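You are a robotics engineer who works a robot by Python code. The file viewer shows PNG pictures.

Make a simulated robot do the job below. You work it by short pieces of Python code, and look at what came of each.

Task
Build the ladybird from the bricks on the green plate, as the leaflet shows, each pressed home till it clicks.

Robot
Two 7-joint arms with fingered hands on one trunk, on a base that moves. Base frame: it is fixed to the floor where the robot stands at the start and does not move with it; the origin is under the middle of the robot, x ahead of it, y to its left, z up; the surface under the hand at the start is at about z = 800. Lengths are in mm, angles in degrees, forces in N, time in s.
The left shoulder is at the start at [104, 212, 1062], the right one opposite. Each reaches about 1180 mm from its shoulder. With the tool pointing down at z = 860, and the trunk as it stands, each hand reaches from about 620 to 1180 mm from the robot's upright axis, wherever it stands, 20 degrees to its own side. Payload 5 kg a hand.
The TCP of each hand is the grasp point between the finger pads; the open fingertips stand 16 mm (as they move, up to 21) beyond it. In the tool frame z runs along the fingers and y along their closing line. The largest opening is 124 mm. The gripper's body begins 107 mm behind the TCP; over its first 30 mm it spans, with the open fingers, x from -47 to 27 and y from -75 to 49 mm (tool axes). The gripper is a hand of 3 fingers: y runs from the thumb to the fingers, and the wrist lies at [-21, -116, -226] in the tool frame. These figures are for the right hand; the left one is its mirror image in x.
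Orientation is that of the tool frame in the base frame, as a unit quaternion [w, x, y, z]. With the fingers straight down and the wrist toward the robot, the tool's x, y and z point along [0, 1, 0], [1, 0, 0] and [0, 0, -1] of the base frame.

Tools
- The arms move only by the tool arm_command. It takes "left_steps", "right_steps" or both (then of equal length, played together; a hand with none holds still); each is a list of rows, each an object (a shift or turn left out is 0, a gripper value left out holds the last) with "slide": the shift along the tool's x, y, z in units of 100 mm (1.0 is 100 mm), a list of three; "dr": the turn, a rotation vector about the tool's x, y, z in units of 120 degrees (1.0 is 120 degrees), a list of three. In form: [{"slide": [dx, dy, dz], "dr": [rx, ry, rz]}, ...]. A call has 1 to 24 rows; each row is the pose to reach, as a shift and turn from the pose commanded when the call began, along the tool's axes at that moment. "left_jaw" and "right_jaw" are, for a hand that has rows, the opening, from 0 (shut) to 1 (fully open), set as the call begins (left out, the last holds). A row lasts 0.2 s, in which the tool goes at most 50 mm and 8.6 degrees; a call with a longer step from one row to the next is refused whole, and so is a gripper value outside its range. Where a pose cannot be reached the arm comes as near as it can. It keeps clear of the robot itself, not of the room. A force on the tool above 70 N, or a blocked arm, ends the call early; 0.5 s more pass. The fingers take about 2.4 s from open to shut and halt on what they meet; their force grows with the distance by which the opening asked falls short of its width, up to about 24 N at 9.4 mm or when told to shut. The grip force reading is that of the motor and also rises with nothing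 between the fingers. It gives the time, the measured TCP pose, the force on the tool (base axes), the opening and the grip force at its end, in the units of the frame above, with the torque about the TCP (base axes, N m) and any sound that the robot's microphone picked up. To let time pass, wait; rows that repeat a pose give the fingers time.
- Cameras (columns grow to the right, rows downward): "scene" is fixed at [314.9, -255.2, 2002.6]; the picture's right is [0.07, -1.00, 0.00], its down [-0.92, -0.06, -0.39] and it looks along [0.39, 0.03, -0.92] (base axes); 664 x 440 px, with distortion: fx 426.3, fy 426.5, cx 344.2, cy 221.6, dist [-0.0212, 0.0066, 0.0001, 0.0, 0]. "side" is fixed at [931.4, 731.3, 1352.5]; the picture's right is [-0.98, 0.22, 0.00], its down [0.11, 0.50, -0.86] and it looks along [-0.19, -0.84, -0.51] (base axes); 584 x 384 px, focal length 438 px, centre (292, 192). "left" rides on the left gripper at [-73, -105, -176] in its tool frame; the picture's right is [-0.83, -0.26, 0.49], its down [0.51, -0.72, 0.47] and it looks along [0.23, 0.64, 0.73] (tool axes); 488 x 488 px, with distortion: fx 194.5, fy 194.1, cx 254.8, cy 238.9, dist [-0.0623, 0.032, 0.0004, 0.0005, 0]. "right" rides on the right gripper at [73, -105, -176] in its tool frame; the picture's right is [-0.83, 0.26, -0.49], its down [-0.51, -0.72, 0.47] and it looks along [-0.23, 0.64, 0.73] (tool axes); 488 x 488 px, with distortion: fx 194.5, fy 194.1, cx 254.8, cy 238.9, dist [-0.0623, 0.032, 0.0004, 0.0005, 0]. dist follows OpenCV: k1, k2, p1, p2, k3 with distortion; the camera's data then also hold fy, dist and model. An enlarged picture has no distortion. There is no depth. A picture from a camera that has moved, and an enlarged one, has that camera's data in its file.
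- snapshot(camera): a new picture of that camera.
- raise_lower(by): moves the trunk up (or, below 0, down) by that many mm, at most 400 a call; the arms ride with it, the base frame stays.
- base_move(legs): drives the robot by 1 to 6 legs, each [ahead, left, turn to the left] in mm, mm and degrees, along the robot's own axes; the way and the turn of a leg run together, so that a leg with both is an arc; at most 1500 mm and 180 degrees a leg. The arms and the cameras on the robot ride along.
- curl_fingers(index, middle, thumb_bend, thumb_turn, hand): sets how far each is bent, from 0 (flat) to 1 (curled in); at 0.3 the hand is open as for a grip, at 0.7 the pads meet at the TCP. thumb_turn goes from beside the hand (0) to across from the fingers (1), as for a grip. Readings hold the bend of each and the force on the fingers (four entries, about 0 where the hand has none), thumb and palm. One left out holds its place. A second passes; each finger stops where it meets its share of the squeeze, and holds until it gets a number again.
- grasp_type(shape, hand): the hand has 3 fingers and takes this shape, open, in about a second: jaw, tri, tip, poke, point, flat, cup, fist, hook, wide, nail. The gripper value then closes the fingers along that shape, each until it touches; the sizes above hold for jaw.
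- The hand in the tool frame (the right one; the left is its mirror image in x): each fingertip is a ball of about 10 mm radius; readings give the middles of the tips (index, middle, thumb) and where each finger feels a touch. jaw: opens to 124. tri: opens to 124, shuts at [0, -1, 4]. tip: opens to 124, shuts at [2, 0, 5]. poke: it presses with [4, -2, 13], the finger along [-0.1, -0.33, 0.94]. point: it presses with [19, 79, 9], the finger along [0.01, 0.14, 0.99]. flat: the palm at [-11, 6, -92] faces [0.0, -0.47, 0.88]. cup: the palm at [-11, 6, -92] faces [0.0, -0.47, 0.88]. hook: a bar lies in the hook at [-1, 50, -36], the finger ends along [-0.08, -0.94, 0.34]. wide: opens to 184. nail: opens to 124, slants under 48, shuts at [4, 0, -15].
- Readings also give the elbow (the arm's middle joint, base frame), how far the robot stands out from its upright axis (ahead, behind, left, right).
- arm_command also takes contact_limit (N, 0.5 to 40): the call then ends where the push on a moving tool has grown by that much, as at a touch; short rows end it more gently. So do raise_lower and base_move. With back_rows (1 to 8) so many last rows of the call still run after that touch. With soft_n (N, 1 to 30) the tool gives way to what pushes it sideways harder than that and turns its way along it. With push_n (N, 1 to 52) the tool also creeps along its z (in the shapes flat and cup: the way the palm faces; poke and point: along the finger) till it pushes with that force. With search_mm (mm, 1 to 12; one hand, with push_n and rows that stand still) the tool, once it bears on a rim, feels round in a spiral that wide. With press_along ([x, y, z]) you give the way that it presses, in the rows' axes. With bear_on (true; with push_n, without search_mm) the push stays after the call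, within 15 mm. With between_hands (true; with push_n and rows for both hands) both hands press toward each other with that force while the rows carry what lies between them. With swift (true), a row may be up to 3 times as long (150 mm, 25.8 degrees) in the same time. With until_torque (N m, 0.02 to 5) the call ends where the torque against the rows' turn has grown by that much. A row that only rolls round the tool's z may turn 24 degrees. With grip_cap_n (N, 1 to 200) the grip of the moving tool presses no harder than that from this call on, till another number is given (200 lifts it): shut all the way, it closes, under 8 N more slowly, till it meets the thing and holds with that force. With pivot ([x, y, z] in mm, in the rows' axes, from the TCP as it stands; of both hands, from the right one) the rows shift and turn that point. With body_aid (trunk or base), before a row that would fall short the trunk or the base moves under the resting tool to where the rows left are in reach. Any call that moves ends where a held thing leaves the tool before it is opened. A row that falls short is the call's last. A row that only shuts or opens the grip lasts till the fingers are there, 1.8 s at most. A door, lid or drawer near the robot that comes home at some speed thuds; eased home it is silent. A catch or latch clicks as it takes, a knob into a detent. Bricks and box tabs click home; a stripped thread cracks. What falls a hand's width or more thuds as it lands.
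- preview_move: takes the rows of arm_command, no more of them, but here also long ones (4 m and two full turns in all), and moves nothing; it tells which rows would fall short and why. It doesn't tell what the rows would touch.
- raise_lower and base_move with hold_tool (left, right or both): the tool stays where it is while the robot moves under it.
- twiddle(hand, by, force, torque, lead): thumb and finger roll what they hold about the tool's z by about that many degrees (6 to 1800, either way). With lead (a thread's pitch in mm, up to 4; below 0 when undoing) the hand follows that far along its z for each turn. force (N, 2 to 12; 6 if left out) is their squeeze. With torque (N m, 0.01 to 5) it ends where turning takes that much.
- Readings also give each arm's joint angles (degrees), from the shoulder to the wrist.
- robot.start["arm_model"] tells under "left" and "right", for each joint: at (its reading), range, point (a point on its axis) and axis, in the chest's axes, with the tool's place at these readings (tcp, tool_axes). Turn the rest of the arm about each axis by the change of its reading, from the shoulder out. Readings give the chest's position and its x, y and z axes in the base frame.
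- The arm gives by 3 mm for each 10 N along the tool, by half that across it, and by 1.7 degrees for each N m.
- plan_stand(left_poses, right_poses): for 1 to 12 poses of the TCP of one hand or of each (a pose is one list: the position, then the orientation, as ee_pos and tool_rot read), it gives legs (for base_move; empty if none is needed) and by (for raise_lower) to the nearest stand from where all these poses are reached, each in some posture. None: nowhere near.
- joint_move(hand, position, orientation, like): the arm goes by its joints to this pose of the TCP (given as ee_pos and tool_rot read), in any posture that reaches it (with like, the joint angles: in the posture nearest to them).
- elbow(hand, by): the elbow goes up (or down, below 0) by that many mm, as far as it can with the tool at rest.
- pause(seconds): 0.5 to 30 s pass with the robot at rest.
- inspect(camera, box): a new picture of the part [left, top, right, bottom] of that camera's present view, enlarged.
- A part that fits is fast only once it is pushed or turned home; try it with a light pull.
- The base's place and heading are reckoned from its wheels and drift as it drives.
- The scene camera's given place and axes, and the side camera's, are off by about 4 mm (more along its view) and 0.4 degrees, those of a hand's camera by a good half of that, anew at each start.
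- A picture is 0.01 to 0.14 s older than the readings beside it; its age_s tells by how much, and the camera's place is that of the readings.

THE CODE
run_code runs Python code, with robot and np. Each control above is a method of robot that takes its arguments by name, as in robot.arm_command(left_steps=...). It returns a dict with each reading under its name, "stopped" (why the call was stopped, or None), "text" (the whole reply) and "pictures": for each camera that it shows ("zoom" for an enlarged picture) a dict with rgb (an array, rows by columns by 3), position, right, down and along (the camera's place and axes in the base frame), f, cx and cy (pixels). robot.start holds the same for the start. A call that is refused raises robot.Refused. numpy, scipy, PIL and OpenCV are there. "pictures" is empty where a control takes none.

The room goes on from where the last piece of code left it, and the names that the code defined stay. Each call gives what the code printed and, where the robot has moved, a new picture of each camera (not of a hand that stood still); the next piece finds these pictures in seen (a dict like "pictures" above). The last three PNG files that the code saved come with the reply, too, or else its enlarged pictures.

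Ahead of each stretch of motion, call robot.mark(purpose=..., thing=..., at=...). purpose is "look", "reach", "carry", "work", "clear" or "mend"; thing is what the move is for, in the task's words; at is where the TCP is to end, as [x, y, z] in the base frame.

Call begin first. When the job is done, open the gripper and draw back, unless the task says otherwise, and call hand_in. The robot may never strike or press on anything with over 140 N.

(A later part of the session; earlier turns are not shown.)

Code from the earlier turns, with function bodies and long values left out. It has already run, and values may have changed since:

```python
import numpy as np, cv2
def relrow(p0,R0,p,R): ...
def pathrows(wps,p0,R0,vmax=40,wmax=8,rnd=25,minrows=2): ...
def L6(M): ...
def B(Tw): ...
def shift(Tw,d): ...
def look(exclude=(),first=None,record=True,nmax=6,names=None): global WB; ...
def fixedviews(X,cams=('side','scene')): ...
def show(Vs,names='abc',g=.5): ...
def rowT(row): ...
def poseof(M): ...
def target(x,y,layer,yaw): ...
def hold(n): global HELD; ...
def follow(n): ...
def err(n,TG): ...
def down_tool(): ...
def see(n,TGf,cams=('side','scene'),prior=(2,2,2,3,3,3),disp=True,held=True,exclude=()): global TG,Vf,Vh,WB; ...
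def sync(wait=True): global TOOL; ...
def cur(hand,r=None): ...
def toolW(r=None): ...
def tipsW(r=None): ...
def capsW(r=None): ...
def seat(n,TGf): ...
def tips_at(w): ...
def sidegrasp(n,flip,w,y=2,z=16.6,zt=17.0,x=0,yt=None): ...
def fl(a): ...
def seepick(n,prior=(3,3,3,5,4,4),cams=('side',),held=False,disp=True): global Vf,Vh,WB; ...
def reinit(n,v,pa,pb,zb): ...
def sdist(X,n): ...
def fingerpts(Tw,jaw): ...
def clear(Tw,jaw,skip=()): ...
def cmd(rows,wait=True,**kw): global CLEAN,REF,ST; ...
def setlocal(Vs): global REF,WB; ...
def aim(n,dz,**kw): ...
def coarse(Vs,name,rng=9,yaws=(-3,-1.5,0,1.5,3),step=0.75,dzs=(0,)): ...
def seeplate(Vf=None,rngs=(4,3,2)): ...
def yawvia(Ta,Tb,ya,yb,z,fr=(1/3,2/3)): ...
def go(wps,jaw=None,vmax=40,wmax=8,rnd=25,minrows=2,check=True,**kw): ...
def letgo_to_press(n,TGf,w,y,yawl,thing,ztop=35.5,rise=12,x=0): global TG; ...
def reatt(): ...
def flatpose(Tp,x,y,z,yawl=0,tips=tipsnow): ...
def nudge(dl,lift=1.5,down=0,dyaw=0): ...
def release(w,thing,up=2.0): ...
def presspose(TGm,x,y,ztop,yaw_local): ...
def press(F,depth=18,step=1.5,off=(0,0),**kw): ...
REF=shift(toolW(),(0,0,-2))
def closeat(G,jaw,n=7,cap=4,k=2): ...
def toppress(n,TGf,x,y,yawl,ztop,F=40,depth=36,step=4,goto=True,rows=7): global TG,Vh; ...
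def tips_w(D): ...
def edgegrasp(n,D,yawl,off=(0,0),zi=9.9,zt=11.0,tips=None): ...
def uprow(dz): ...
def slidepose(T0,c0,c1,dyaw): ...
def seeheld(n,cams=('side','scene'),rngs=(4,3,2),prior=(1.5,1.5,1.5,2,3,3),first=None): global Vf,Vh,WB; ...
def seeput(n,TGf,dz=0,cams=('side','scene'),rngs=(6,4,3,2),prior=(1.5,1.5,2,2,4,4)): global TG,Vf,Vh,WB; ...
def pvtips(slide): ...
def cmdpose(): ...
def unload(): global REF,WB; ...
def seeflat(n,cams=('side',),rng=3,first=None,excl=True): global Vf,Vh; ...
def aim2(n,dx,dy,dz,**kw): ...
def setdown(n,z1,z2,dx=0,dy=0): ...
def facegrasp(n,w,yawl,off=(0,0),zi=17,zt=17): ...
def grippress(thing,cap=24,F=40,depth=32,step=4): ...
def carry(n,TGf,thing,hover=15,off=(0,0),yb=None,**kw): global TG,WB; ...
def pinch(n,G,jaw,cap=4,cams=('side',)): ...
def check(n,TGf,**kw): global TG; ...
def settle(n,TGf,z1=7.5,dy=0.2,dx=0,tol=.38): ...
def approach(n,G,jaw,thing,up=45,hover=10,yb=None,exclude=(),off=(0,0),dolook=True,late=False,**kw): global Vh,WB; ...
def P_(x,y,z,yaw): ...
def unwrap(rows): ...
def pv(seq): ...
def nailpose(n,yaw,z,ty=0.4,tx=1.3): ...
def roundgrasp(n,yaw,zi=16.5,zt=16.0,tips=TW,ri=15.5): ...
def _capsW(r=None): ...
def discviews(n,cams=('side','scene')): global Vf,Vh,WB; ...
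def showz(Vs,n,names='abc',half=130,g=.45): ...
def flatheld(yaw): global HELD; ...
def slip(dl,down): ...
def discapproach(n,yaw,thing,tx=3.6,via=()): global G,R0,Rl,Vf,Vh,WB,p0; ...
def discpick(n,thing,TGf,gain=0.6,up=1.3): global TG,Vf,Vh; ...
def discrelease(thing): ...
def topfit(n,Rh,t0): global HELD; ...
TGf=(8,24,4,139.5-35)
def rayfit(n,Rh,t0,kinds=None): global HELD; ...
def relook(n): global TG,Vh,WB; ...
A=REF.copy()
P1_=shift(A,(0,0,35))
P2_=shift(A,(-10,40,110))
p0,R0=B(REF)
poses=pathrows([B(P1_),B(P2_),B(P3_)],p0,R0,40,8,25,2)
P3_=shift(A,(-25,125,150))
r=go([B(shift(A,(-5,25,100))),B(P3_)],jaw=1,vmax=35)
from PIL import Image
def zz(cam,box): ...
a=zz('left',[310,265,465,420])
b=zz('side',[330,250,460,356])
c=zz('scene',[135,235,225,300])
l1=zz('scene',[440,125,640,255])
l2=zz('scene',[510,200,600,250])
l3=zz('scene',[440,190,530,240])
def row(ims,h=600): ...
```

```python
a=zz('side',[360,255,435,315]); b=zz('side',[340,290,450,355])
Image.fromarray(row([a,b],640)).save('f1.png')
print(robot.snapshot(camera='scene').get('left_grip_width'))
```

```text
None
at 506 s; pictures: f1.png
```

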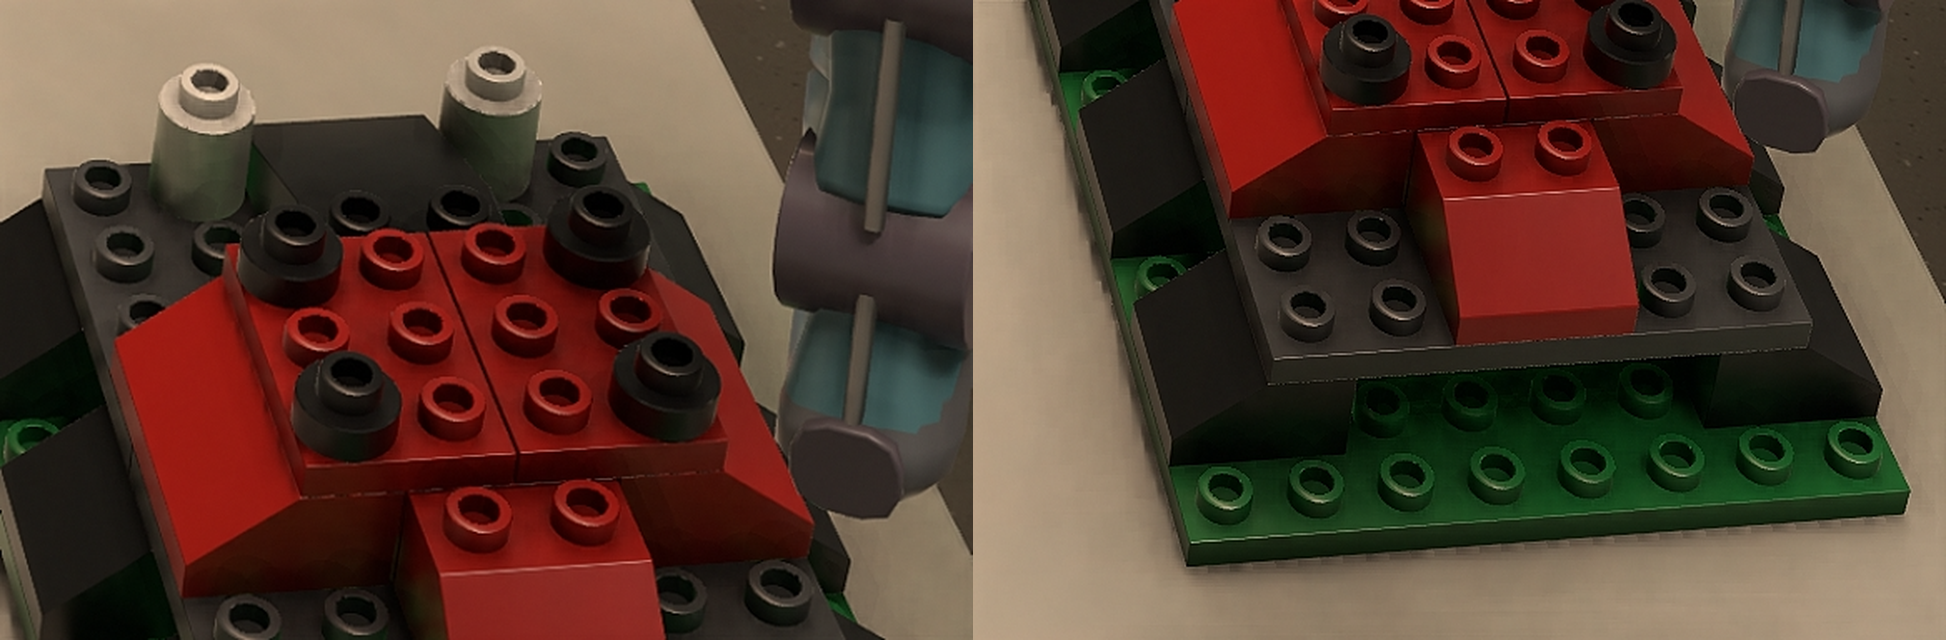

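Request:
hand_in()

```text
Handed in.
```

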